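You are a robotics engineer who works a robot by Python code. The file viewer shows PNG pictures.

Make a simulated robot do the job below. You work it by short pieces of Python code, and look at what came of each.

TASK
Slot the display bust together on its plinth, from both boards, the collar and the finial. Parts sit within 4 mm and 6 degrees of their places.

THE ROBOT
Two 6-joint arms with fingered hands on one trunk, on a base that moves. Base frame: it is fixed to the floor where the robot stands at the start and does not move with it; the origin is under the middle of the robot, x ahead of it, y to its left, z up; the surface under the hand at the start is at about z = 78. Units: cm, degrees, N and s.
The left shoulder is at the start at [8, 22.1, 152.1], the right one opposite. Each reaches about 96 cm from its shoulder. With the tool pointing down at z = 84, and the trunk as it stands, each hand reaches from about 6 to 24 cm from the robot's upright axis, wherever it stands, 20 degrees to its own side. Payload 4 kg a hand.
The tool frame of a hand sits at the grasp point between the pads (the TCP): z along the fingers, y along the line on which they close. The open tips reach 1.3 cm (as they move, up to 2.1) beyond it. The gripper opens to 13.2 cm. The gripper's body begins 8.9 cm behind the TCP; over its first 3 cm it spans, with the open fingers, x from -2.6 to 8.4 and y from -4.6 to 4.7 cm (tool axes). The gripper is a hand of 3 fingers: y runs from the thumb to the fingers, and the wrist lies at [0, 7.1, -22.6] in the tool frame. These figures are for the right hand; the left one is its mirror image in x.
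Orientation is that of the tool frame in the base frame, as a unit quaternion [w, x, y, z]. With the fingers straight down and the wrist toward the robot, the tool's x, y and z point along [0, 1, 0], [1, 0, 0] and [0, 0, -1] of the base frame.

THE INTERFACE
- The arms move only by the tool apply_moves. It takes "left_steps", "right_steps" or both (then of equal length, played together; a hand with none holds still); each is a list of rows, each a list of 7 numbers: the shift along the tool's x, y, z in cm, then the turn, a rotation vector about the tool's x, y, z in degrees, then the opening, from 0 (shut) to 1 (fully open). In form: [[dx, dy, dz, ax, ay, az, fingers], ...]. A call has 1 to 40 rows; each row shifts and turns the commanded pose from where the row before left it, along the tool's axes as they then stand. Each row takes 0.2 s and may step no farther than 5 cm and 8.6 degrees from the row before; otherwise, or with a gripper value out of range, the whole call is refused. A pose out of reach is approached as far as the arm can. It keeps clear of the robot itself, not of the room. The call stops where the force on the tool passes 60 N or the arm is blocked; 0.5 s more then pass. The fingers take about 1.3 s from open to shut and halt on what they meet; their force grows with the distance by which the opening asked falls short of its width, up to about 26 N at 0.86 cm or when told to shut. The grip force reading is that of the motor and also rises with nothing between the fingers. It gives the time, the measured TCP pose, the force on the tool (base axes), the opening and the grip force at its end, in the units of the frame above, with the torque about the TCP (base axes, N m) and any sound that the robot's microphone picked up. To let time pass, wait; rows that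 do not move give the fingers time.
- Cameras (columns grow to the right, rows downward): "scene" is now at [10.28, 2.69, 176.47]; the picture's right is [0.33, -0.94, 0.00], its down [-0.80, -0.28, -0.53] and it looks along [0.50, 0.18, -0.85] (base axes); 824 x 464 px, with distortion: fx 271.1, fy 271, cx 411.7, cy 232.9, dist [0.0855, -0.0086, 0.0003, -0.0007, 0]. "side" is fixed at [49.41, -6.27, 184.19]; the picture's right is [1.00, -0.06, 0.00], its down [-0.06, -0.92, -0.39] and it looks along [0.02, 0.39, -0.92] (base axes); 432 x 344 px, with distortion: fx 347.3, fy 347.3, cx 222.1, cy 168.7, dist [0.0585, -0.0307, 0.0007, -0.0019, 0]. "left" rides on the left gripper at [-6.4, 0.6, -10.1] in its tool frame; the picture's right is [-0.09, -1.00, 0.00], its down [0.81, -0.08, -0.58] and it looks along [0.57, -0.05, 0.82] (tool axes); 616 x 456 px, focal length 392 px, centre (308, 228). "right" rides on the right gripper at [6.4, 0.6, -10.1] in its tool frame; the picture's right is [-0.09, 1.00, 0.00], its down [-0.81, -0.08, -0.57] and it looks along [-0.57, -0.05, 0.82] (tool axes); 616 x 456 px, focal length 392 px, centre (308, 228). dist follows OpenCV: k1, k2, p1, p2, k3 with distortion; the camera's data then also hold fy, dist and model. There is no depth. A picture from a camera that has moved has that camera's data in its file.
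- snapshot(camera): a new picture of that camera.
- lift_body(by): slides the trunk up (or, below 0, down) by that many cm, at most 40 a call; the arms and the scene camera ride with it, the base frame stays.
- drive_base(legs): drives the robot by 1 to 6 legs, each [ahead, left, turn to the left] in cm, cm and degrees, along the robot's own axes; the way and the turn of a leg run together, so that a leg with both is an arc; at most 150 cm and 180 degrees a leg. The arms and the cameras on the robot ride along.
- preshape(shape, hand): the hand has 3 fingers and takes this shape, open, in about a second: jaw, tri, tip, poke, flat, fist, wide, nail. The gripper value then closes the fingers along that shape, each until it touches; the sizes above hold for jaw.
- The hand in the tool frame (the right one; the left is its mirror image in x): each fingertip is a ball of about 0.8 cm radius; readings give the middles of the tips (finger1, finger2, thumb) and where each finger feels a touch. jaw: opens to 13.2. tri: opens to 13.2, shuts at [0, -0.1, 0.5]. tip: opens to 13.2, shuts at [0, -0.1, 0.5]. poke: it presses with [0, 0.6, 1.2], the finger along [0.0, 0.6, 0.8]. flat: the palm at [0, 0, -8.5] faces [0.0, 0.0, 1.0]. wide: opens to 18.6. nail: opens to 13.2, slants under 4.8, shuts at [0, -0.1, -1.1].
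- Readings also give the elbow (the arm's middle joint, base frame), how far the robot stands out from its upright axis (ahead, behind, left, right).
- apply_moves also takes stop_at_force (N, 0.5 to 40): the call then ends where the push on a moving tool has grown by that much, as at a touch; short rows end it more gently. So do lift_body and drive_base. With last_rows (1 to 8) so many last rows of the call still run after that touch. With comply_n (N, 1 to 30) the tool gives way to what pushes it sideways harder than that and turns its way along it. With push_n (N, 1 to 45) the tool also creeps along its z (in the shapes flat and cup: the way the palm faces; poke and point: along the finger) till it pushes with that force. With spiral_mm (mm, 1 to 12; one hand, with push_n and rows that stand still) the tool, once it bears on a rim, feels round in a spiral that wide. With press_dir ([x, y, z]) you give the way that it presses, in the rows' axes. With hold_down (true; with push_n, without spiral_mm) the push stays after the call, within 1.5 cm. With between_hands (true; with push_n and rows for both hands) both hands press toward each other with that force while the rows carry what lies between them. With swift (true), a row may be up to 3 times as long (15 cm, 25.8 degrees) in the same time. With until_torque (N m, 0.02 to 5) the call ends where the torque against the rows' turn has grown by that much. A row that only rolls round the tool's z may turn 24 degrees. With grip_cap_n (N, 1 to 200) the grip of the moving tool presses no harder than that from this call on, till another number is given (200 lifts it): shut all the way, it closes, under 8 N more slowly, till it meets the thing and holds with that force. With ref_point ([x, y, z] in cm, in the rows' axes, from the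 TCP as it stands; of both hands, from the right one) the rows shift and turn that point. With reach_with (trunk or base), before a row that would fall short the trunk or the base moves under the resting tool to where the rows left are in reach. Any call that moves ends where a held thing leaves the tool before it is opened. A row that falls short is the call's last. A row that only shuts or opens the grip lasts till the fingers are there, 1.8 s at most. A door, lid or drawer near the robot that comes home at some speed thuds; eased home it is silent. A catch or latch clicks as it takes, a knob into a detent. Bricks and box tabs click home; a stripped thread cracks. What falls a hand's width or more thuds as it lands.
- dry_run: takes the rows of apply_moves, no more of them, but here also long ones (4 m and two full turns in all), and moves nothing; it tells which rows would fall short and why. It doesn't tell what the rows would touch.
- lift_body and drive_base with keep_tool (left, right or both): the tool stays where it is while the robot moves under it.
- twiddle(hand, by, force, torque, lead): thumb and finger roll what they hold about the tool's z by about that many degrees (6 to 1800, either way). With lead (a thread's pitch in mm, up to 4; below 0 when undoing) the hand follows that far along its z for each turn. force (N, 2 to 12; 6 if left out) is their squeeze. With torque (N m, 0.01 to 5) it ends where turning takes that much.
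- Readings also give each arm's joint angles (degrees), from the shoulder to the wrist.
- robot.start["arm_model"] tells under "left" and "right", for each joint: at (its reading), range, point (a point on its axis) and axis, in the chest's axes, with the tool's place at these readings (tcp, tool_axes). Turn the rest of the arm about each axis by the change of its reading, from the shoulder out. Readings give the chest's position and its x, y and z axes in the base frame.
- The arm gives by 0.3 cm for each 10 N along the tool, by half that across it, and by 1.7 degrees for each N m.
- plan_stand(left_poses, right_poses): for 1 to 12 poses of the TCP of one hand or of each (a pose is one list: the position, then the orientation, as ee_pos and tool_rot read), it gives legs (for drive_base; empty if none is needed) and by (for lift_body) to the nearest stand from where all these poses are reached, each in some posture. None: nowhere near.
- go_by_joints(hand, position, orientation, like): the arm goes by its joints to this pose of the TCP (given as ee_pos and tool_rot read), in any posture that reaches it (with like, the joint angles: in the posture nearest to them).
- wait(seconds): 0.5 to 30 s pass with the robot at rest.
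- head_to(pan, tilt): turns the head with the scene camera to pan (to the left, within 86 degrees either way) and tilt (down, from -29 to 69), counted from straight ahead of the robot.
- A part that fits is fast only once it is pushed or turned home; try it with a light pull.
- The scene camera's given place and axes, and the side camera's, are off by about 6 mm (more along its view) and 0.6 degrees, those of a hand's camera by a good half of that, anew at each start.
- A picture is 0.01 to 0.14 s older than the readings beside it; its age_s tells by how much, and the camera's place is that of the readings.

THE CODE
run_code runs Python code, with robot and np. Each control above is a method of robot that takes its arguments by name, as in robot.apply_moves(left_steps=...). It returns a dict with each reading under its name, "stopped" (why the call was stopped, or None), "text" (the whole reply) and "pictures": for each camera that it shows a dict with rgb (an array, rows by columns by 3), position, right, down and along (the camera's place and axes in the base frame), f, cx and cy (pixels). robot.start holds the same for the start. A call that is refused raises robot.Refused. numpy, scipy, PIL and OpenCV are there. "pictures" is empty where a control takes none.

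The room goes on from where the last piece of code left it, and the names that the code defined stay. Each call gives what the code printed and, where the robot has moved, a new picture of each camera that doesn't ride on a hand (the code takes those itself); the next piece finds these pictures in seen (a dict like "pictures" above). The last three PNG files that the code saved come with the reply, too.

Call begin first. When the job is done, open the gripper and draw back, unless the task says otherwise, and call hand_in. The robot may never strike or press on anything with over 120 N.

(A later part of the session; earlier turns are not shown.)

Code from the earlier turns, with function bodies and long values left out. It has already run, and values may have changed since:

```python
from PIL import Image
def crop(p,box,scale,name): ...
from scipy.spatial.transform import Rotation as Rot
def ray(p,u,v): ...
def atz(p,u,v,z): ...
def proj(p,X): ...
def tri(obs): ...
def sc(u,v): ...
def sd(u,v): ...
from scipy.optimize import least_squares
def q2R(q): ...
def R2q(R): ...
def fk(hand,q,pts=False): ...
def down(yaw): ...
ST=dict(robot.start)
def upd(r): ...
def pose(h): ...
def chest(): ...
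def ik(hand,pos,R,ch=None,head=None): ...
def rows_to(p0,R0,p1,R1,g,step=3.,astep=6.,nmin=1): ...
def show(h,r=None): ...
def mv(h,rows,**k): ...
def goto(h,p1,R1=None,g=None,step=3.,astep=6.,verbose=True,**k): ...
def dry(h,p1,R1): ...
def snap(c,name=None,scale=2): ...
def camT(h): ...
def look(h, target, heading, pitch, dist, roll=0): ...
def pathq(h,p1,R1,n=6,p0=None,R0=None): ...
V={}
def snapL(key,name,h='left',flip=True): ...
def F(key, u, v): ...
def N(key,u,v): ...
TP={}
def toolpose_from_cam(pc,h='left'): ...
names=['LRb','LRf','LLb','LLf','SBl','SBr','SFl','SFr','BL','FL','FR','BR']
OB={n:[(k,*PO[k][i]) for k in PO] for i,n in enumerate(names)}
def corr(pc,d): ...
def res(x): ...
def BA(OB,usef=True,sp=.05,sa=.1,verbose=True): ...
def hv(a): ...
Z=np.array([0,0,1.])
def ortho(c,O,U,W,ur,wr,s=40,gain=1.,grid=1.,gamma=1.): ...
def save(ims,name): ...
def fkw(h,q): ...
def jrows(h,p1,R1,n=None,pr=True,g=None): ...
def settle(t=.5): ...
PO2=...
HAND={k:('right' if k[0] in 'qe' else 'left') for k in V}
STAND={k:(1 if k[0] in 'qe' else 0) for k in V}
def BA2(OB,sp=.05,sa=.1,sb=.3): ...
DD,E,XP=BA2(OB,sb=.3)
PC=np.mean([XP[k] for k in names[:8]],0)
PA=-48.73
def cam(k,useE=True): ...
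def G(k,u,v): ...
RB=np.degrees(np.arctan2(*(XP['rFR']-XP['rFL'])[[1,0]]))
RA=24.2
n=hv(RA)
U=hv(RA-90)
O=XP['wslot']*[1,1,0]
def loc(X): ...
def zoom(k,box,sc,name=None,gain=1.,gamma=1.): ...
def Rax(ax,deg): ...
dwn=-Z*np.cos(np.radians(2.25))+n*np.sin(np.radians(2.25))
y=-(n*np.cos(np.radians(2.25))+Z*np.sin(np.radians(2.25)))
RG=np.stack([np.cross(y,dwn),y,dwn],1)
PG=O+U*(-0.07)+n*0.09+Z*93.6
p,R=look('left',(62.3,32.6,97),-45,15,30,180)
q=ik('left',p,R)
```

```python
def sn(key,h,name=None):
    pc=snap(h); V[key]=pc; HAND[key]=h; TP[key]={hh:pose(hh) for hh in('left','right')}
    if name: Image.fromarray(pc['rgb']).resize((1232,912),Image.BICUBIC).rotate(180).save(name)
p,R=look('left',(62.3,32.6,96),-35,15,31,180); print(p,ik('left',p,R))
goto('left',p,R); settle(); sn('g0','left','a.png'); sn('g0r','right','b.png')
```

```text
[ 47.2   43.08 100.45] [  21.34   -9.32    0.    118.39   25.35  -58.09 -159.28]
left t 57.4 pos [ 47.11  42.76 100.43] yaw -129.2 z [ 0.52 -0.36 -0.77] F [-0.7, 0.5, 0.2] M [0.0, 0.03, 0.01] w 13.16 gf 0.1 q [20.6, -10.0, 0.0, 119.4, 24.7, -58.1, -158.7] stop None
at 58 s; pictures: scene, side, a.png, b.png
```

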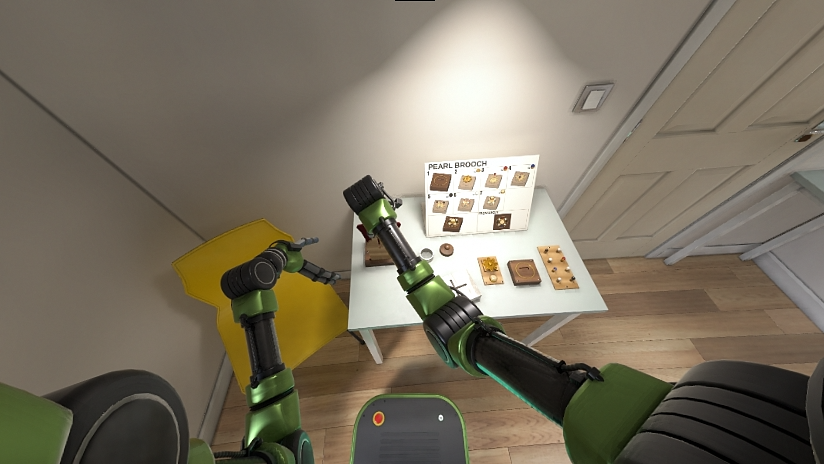

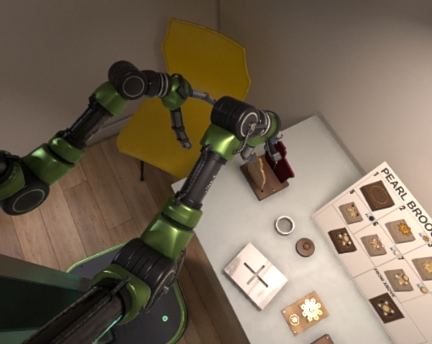

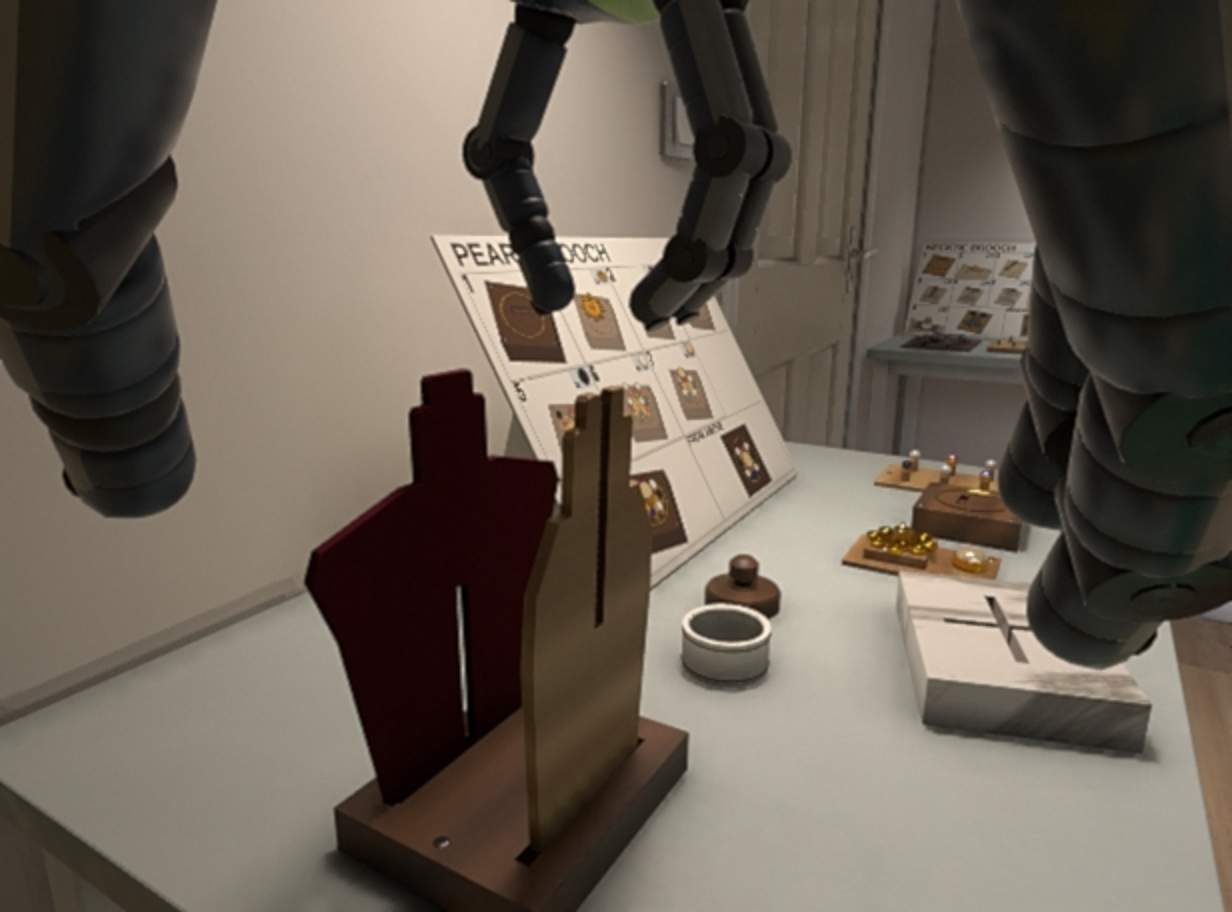

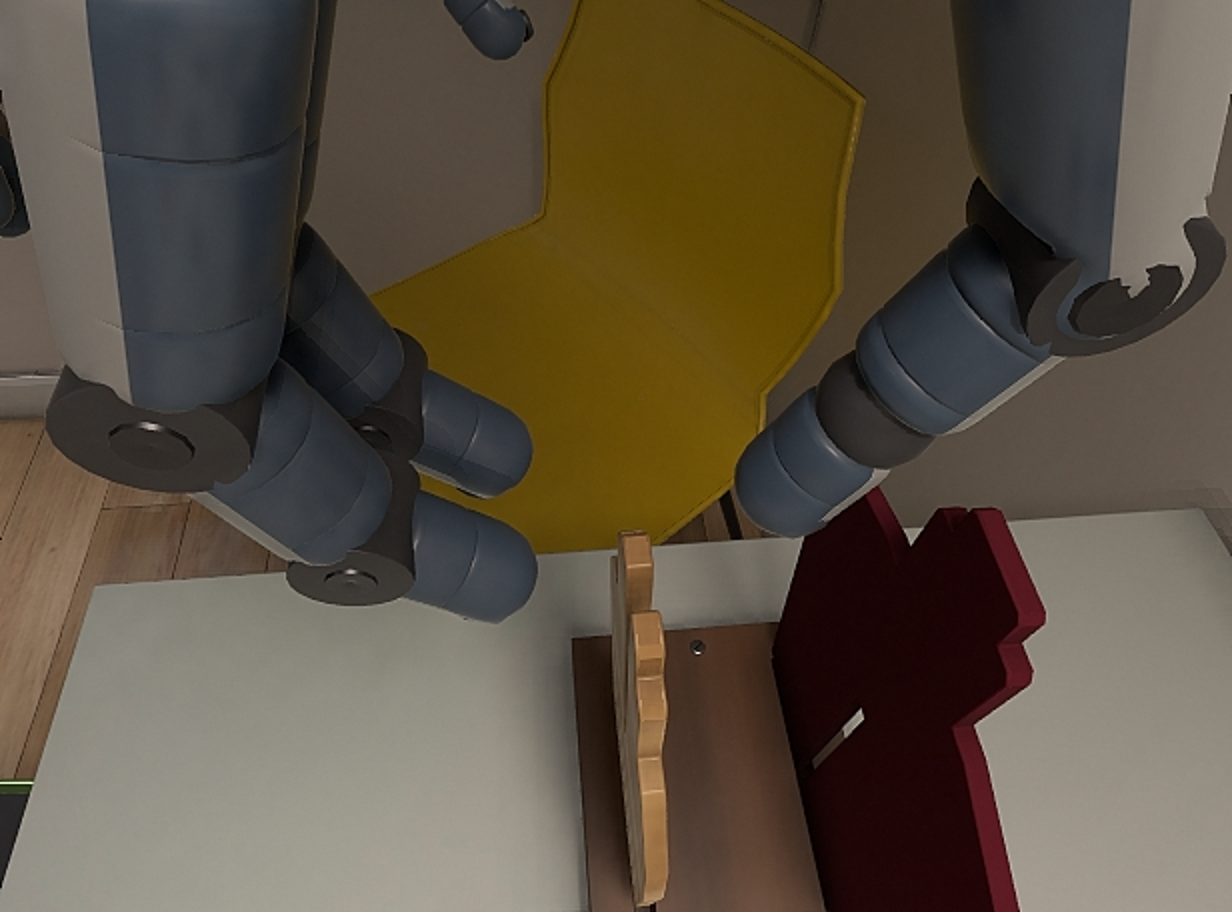

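```python
def onplane(ob,p0,nn):
    o,d=ray(*ob); return o+d*((p0-o)@nn)/(d@nn)
p,R=pose('right')
for uv in [(463,150),(480,150),(552,292),(515,20)]:
    X=onplane(G('g0',*uv),p,R[:,0]); print(uv,R.T@(X-p))
print(proj(cam('g0'),p+R@np.array(ST['right_fingertips'][2])), F('g0',552,292)[1:])
print(proj(cam('g0r'),p+np.array(ST['right_fingertips'])@R.T), F('g0r',488,572)[1:],F('g0r',487,452)[1:],F('g0r',786,485)[1:])
for uv in [(620,533),(650,533),(633,645),(663,645)]: print(loc(atz(*G('g0r',*uv),98.45)))
```

```text
(463, 150) [-0.   -6.71 -4.68]
(480, 150) [-0.   -5.84 -4.67]
(552, 292) [ 0.   -2.37  0.47]
(515, 20) [-0.   -4.12 -9.  ]
[[340.82 310.5 ]] (339.5, 309.5)
[[373.01 165.11]
 [373.71 227.28]
 [219.84 209.38]] (371.5, 169.5) (372.0, 229.5) (222.5, 213.0)
[-1.45 -0.51 98.45]
[-1.4   0.12 98.45]
[ 1.04 -0.52 98.45]
[ 1.09  0.07 98.45]
at 58 s; pictures: none, as the robot has not moved
```

```python
mv('right',[[0,0,0,0,0,0,.18]]*3)
PG=O+U*(-0.07)+n*0.0+Z*94.8
goto('right',PG-dwn*3,RG,step=1.5,stop_at_force=5)
goto('right',PG,RG,step=1.,stop_at_force=5); settle()
show('right'); print(PG,loc(pose('right')[0]))
sn('g1','left','a.png'); sn('g1r','right','b.png')
```

```text
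right t 61.5 pos [61.89 32.79 97.82] yaw -155.8 z [ 0.04  0.01 -1.  ] F [-0.3, 0.1, 0.5] M [-0.02, 0.01, -0.01] w 2.39 gf 0.1 q [-34.9, 29.4, 0.0, 73.3, -21.9, -66.3, -147.4] stop None
right t 63.2 pos [62.32 32.73 94.75] yaw -155.8 z [ 0.04  0.02 -1.  ] F [-0.4, 0.1, 0.0] M [0.01, -0.01, -0.02] w 2.39 gf 0.1 q [-34.5, 28.9, 0.0, 68.8, -22.6, -61.1, -145.4] stop None
right t 63.7 pos [62.29 32.77 94.76] yaw -155.8 z [ 0.04  0.02 -1.  ] F [-0.8, -0.4, 0.0] M [0.01, -0.06, 0.02] w 2.39 gf 0.0 q [-34.6, 28.9, 0.0, 68.8, -22.6, -61.1, -145.4] stop None
[62.12 32.74 94.8 ] [-0.03  0.17 94.76]
at 64 s; pictures: scene, side, a.png, b.png
```

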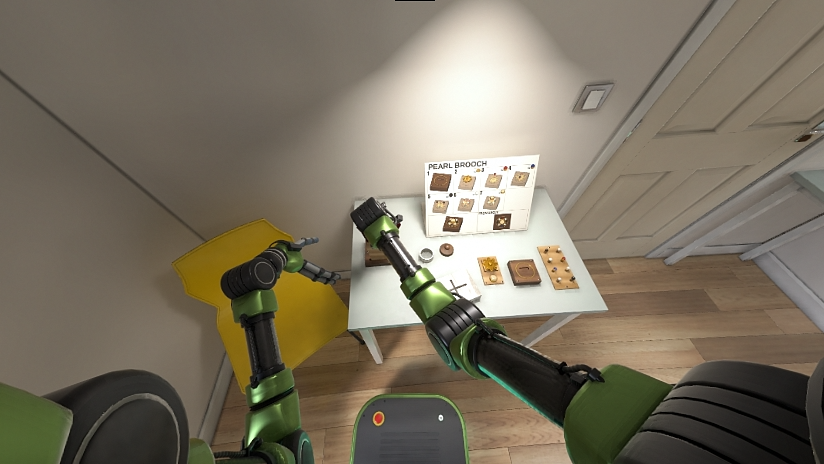

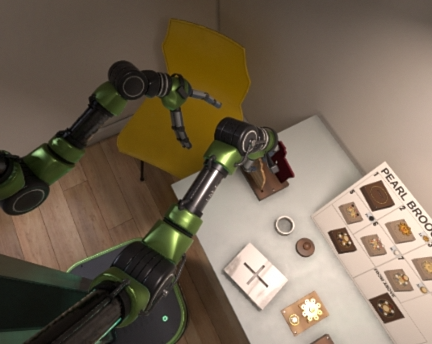

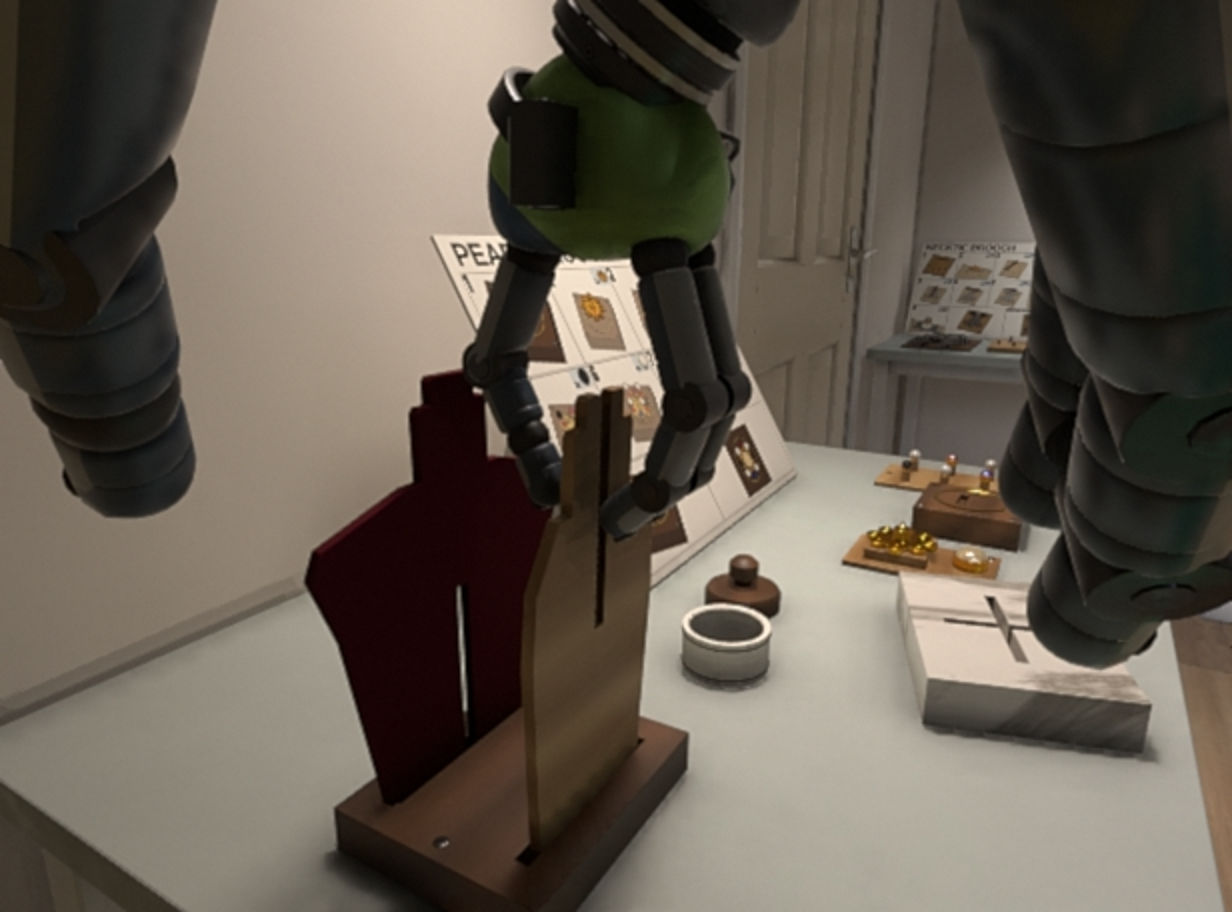

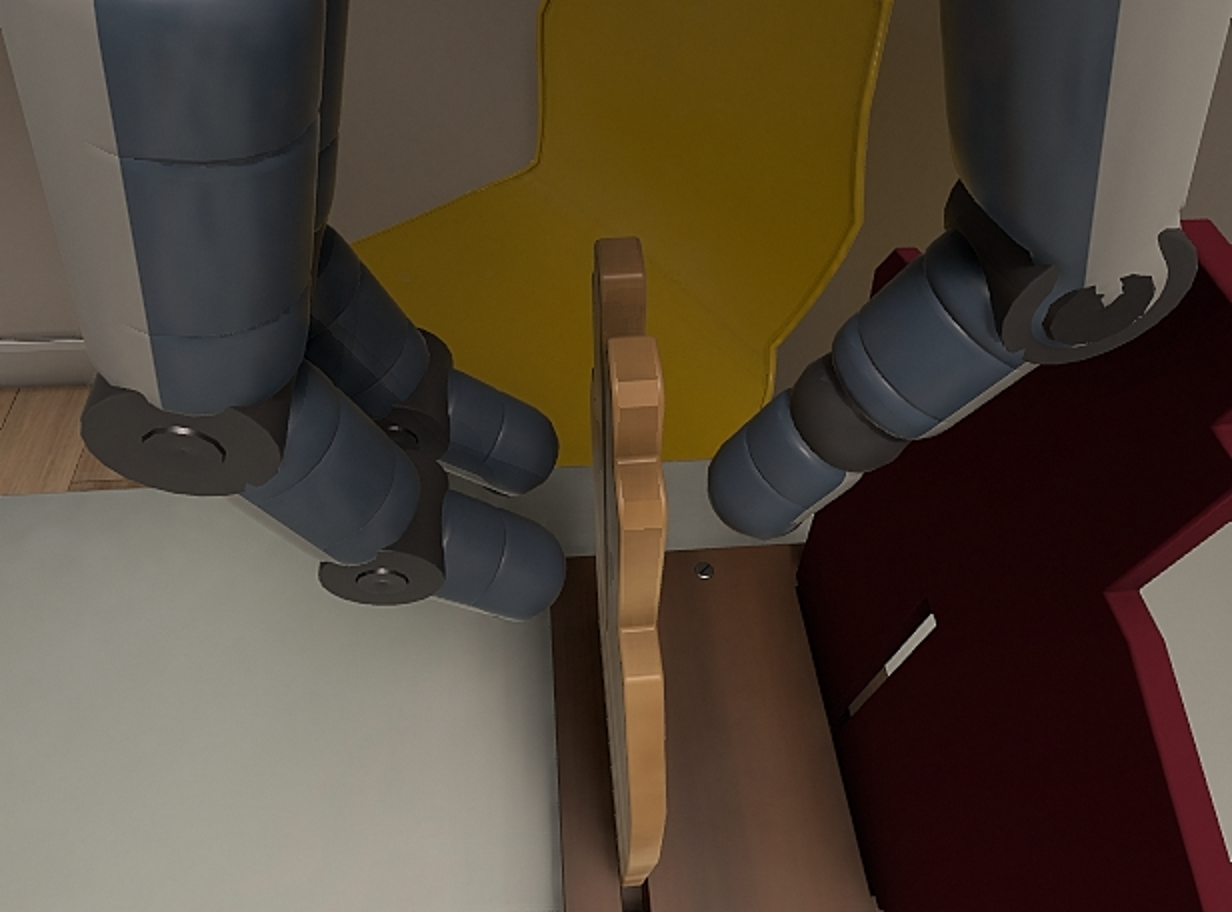

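```python
mv('right',[[0,0,0,0,0,0,.12],[0,0,0,0,0,0,.08],[0,0,0,0,0,0,.05],[0,0,0,0,0,0,0],[0,0,0,0,0,0,0]],grip_cap_n=22); r=settle(); show('right'); print([l for l in r['text'].split('\n') if 'right' in l])
sn('g2','left','a.png'); sn('g2r','right','b.png')
```

```text
right t 66.3 pos [62.29 32.76 94.74] yaw -155.8 z [ 0.04  0.02 -1.  ] F [-0.4, -0.2, -0.1] M [0.01, 0.06, -0.02] w 0.91 gf 21.9 q [-34.6, 29.0, 0.0, 68.7, -22.6, -61.1, -145.4] stop None
['right_ee_pos: [62.29, 32.76, 94.74]', 'right_tool_rot: [-0.019, 0.839, -0.543, 0.01]', 'right_ft_force: [-0.4, -0.2, -0.1]', 'right_mean force: [-0.35, 0.14, 0.1]', 'right_moment: [0.01, 0.06, -0.02]', 'right_width: 0.91', 'right_finger_force: 21.9', 'right_shape: jaw', 'right_fingertips: [[1.22, 0.91, 0.28], [-1.26, 1.03, 0.26], [0.0, -0.7, 0.06]]', 'right_touch: [[1.03, 0.37, 0.34], [-1.17, 0.43, 0.37], [-0.14, -0.15, 0.04]]', 'right_joint angles: [-34.6, 29.0, 0.0, 68.7, -22.6, -61.1, -145.4]', 'right_elbow: [34.66, 1.61, 116.26]']
at 66 s; pictures: scene, side, a.png, b.png
```

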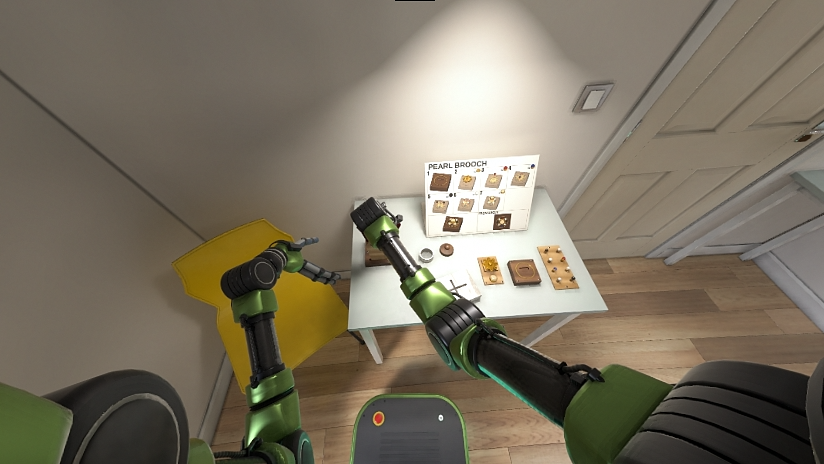

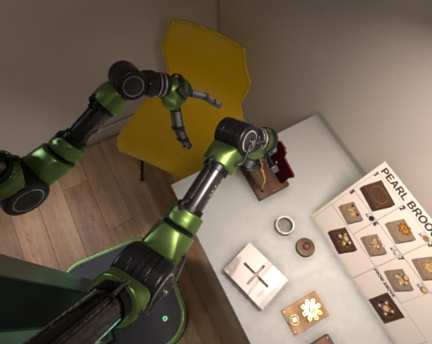

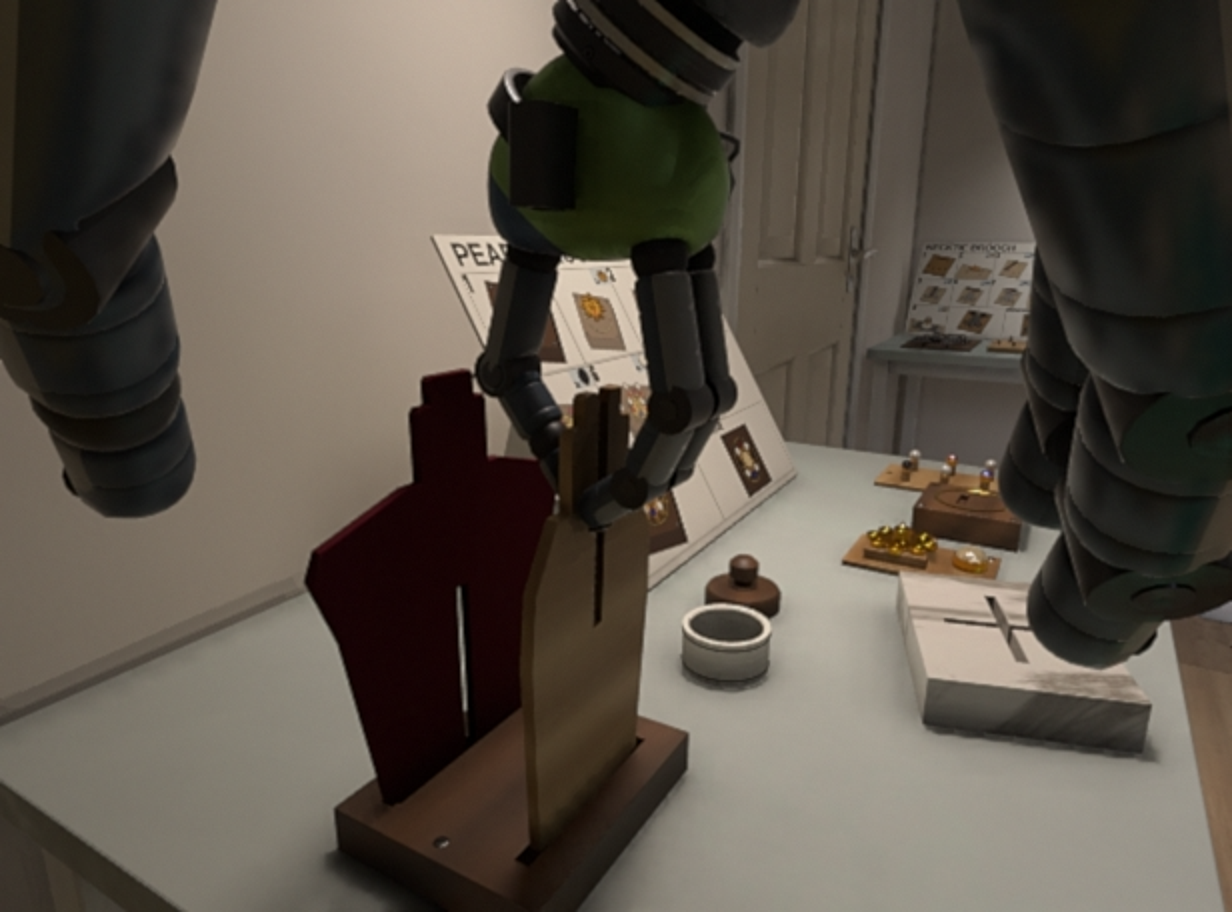

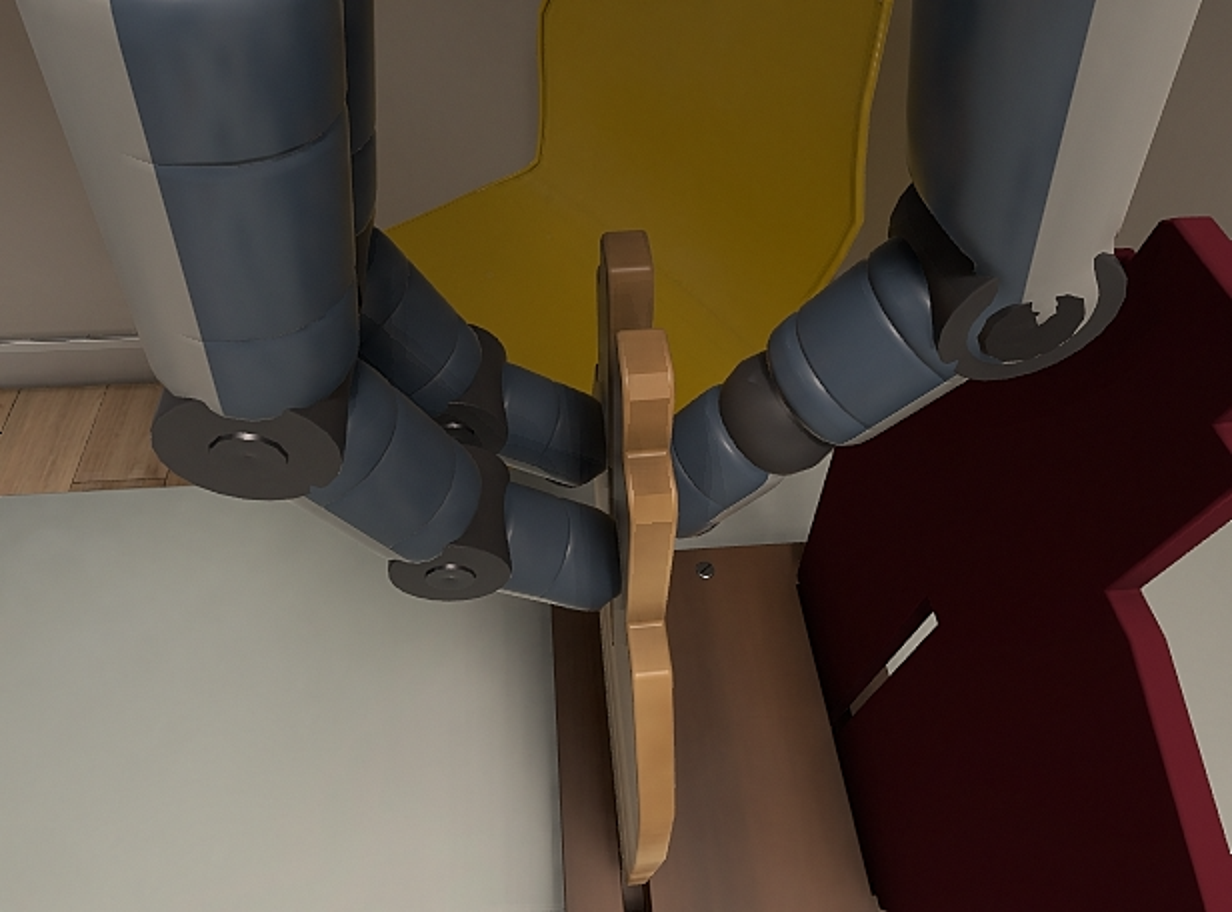

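```python
mv('right',[[0,0,-.4,0,0,0,0]]*5+[[0,0,-.6,0,0,0,0]]*5,stop_at_force=8); show('right'); r=settle(); show('right'); print([l for l in r['text'].split('\n') if 'right' in l][3:10])
sn('g3','left','a.png'); sn('g3r','right','b.png')
```

```text
right t 69.2 pos [62.26 32.66 99.72] yaw -155.8 z [ 0.04  0.02 -1.  ] F [0.9, -0.6, -0.4] M [0.01, 0.0, 0.0] w 0.87 gf 22.0 q [-34.6, 29.5, 0.0, 76.2, -21.2, -68.5, -148.6] stop None
right t 69.7 pos [62.27 32.66 99.74] yaw -155.8 z [ 0.04  0.02 -1.  ] F [0.2, 0.4, -0.1] M [-0.02, 0.03, -0.01] w 0.88 gf 21.9 q [-34.6, 29.5, 0.0, 76.2, -21.2, -68.5, -148.7] stop None
['right_mean force: [0.1, -0.1, -0.13]', 'right_moment: [-0.02, 0.03, -0.01]', 'right_width: 0.88', 'right_finger_force: 21.9', 'right_shape: jaw', 'right_fingertips: [[1.22, 0.91, 0.28], [-1.23, 0.93, 0.31], [0.01, -0.77, 0.19]]', 'right_touch: [[1.15, 0.35, 0.28], [-1.18, 0.43, 0.35], [-0.11, -0.15, 0.21]]']
at 70 s; pictures: scene, side, a.png, b.png
```

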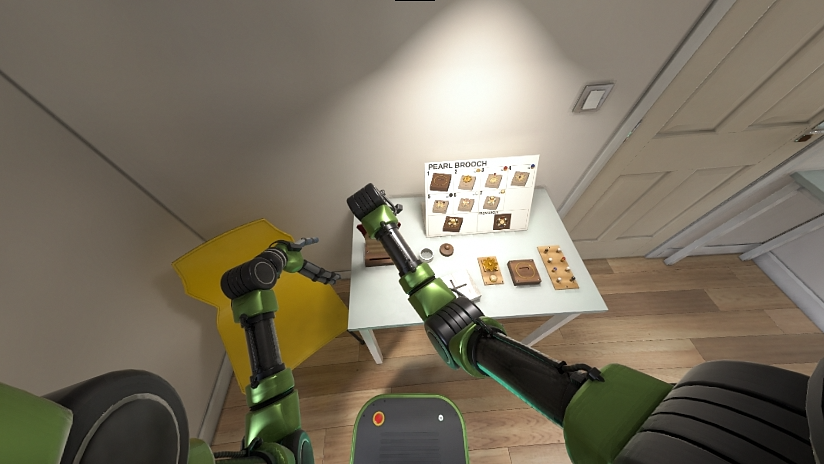

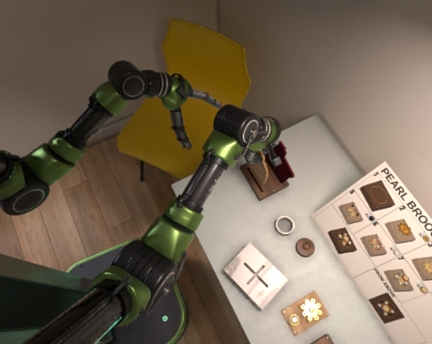

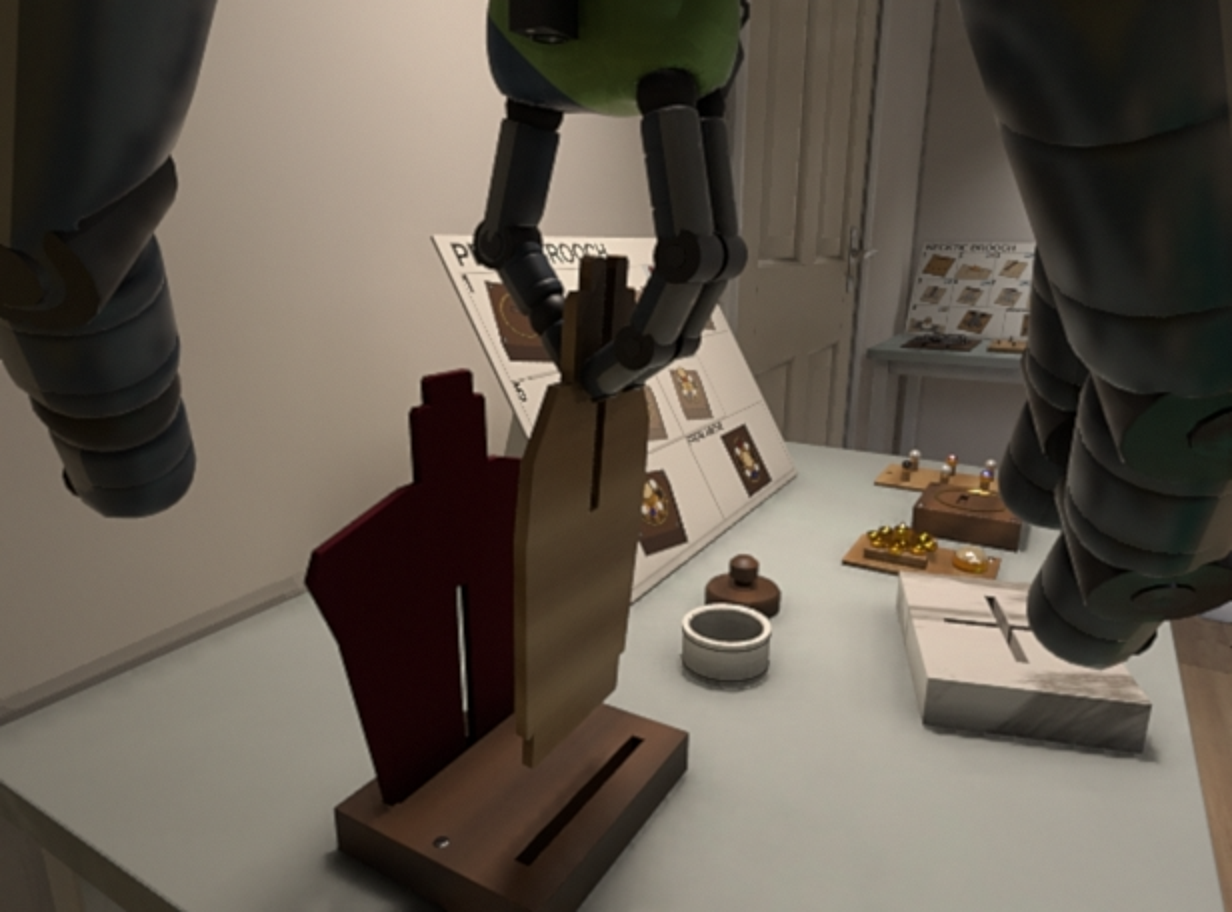

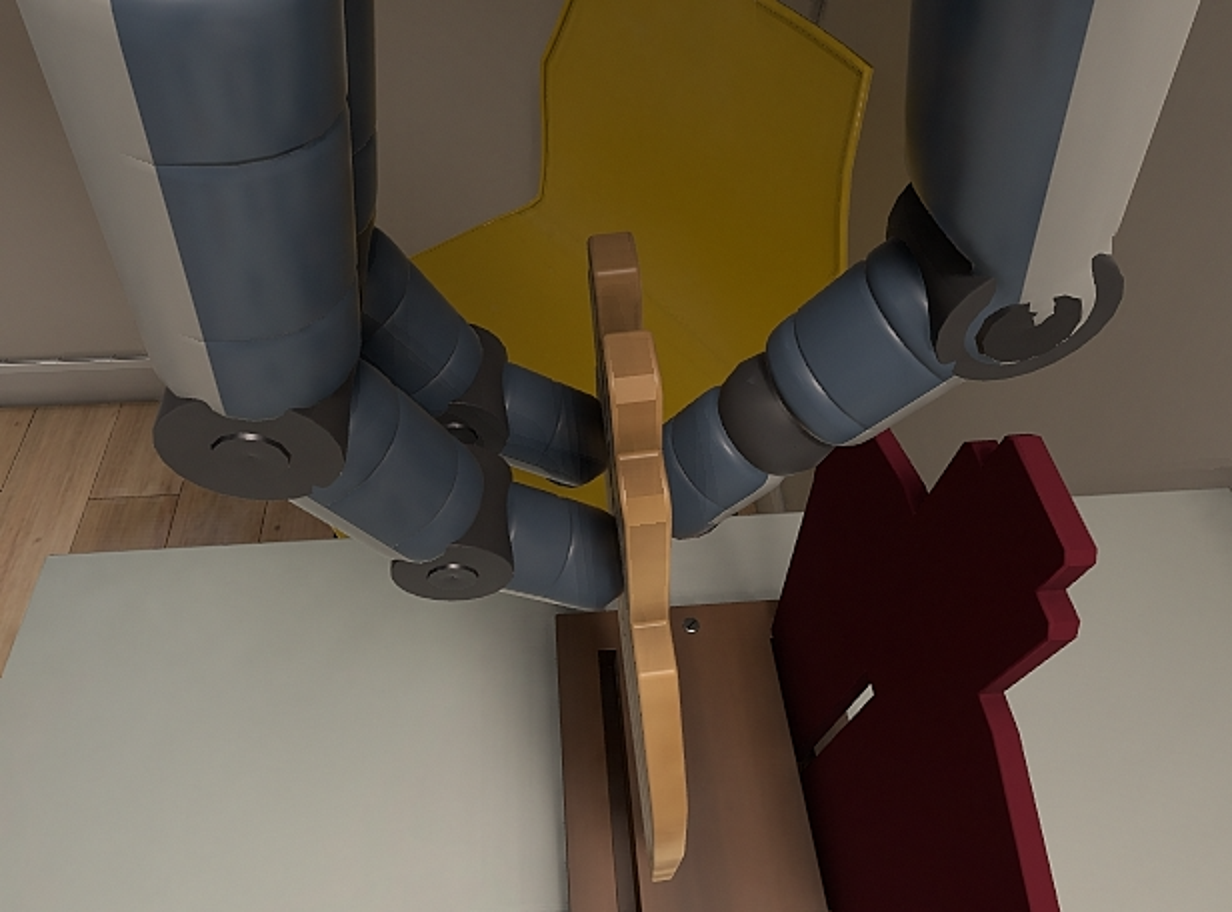

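```python
p,R=pose('right')
goto('right',p+[-2,0,2.5],step=1)
goto('right',[60,18,102.2],step=1.5)
YW=PA+180
Rt=Rax(down(YW)[:,0],-3)@down(YW)
print(Rt[:,2]@down(YW)[:,1])
if Rt[:,2]@down(YW)[:,1]<0: Rt=Rax(down(YW)[:,0],3)@down(YW)
goto('right',[PC[0],PC[1],102],Rt,step=1.2,astep=4); settle()
sn('h0r','right','b.png')
for a in [(-50,20,28),(-20,20,28),(-35,15,30),(0,15,30),(-70,15,28)]:
    p,R=look('left',PC+Z*5,*a,180); q=ik('left',p,R); print(a,p,R[:,2],q,'wrist',p+R@[0,7.1,-22.6])
p,R=pose('right'); print('rwrist',p+R@[0,7.1,-22.6],ST['right_elbow'])
```

```text
right t 70.9 pos [ 60.25  32.6  102.22] yaw -155.8 z [ 0.04  0.02 -1.  ] F [-0.1, -0.4, -0.1] M [0.02, -0.02, 0.02] w 0.87 gf 22.1 q [-36.3, 28.6, 0.0, 81.9, -21.7, -73.5, -148.9] stop None
right t 72.6 pos [ 60.03  25.81 102.18] yaw -155.8 z [ 0.04  0.02 -1.  ] F [0.4, 0.7, -0.1] M [0.0, 0.0, -0.01] w 0.02 gf 15.5 q [-32.0, 20.1, 0.0, 95.3, -18.5, -76.9, -154.5] stop stopped in row 7 (right hand): the held thing left the tool; the commanded pose is now the measured one
0.05233595624294383
right t 77.1 pos [ 59.88   3.92 101.99] yaw 131.1 z [-0.03  0.04 -1.  ] F [-0.3, -0.2, 0.7] M [0.02, -0.01, 0.0] w 0.02 gf 21.6 q [-16.2, 9.5, 0.0, 110.9, -39.8, -110.6, -113.1] stop None
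(-50, 20, 28) [50.13 15.35 91.1 ] [ 0.37 -0.44 -0.82] [ -28.1   -13.9     0.    108.89  -13.36  -42.93 -118.31] wrist [ 36.07  21.05 109.29]
(-20, 20, 28) [45.68  8.92 91.1 ] [ 0.54 -0.19 -0.82] [-58.02 -12.82   0.   108.05 -50.88 -78.36 -60.71] wrist [ 30.65   6.82 109.29]
(-35, 15, 30) [45.59 13.75 90.29] [ 0.52 -0.37 -0.77] [-41.55 -21.97   0.   111.72 -42.44 -48.1  -76.21] wrist [ 29.27  16.5  107.24]
(0, 15, 30) [42.48  3.75 90.29] [ 0.64  0.   -0.77] [ -74.43   -4.61    0.     96.92  -55.97 -103.77  -33.91] wrist [ 27.54  -3.36 107.24]
(-70, 15, 28) [54.53 18.35 89.77] [ 0.22 -0.6  -0.77] [ -12.22   -3.58    0.     94.81   34.05  -43.17 -172.3 ] wrist [ 42.74  29.96 106.72]
rwrist [ 55.85   8.32 124.89] [30.44, -10.14, 110.82]
at 78 s; pictures: scene, side, b.png
```

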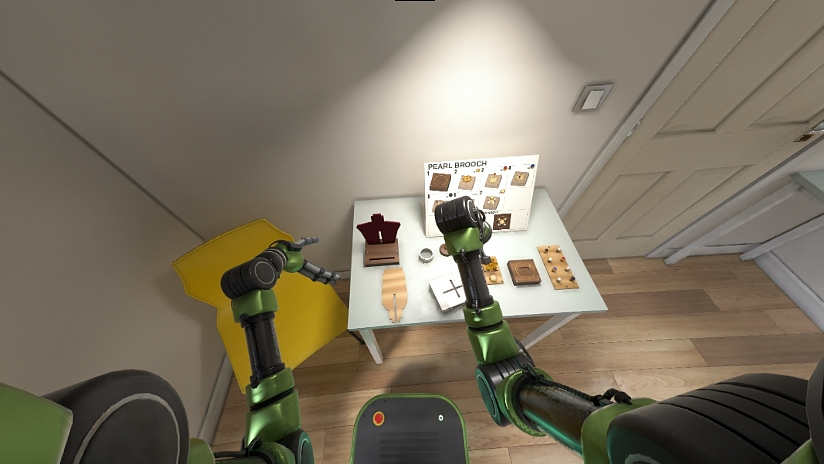

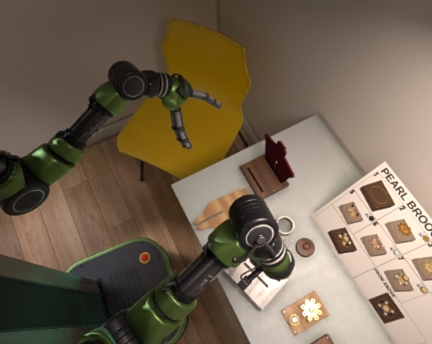

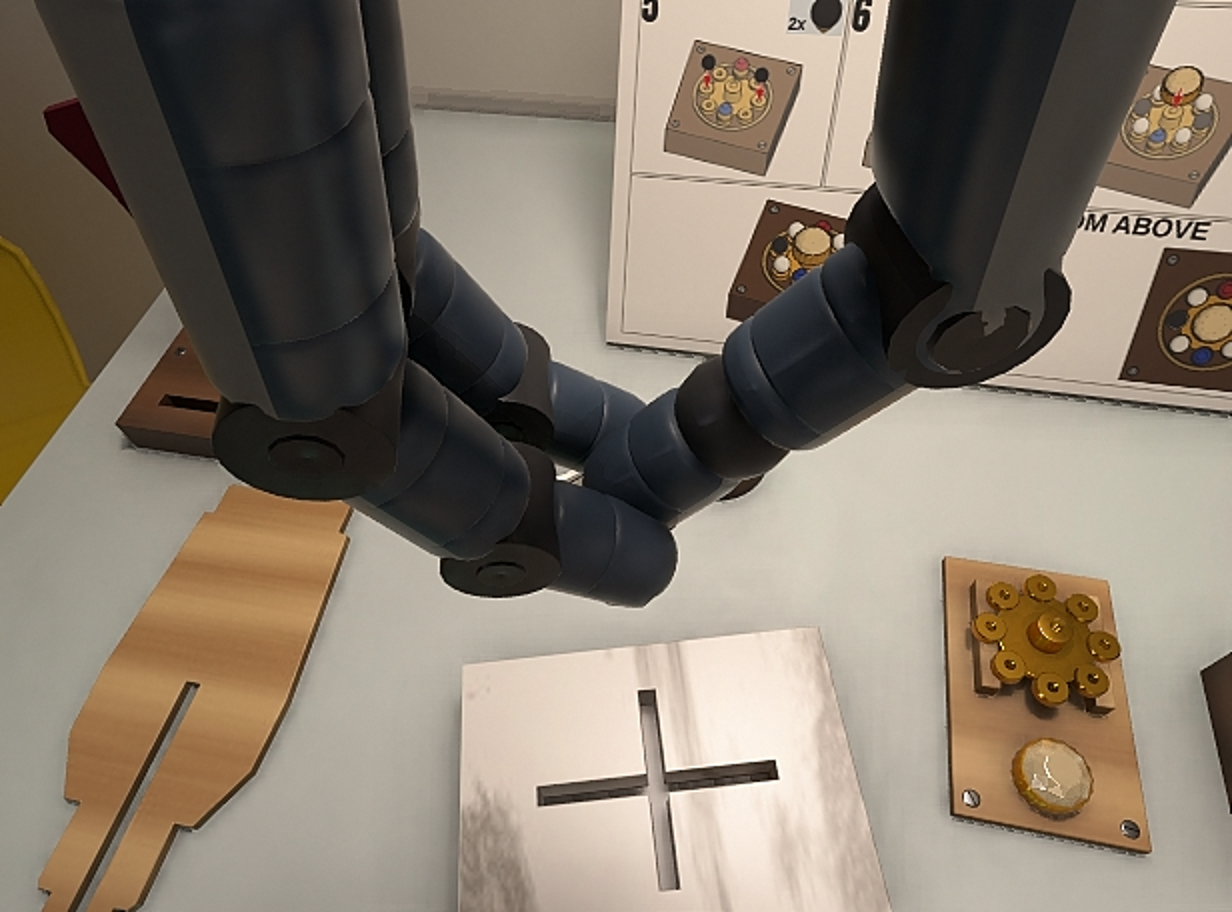

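```python
class Stop(Exception): pass
def go(h,p1,R1=None,**k):
    r=goto(h,p1,R1,**k)
    if r['stopped']: raise Stop(r['stopped'])
    return r
mv('right',[[0,0,0,0,0,0,1]]*2)
p,R=look('right',(50,20,78.5),70,72,30,180); print(p,ik('right',p,R))
go('right',p,R); settle(); sn('d1','right','a.png')
p,R=look('right',(52,20,78.5),100,50,30,180); print(p,ik('right',p,R))
go('right',p,R); settle(); sn('d2','right','b.png')
sn('d3','left','c.png')
```

```text
[47.88 14.37 95.63] [ -41.68   10.      0.     96.84  -43.3  -106.63 -123.18]
right t 80.8 pos [47.79 14.12 95.58] yaw 165.0 z [-0.1  -0.27 -0.96] F [0.4, 0.1, 0.6] M [0.02, 0.02, 0.01] w 13.17 gf 0.1 q [-41.5, 9.3, 0.0, 98.1, -43.3, -106.6, -123.5] stop None
[54.01  8.18 92.12] [ -19.37   -7.79    0.    112.24  -12.72  -65.92 -153.29]
right t 83.3 pos [54.28  8.47 92.28] yaw -165.2 z [-0.01  0.09 -1.  ] F [0.8, 0.5, -0.6] M [0.0, 0.02, 0.02] w 13.17 gf 0.1 q [-19.4, -7.8, 0.0, 112.8, -12.9, -65.8, -152.9] stop None
at 84 s; pictures: scene, side, a.png, b.png, c.png
```

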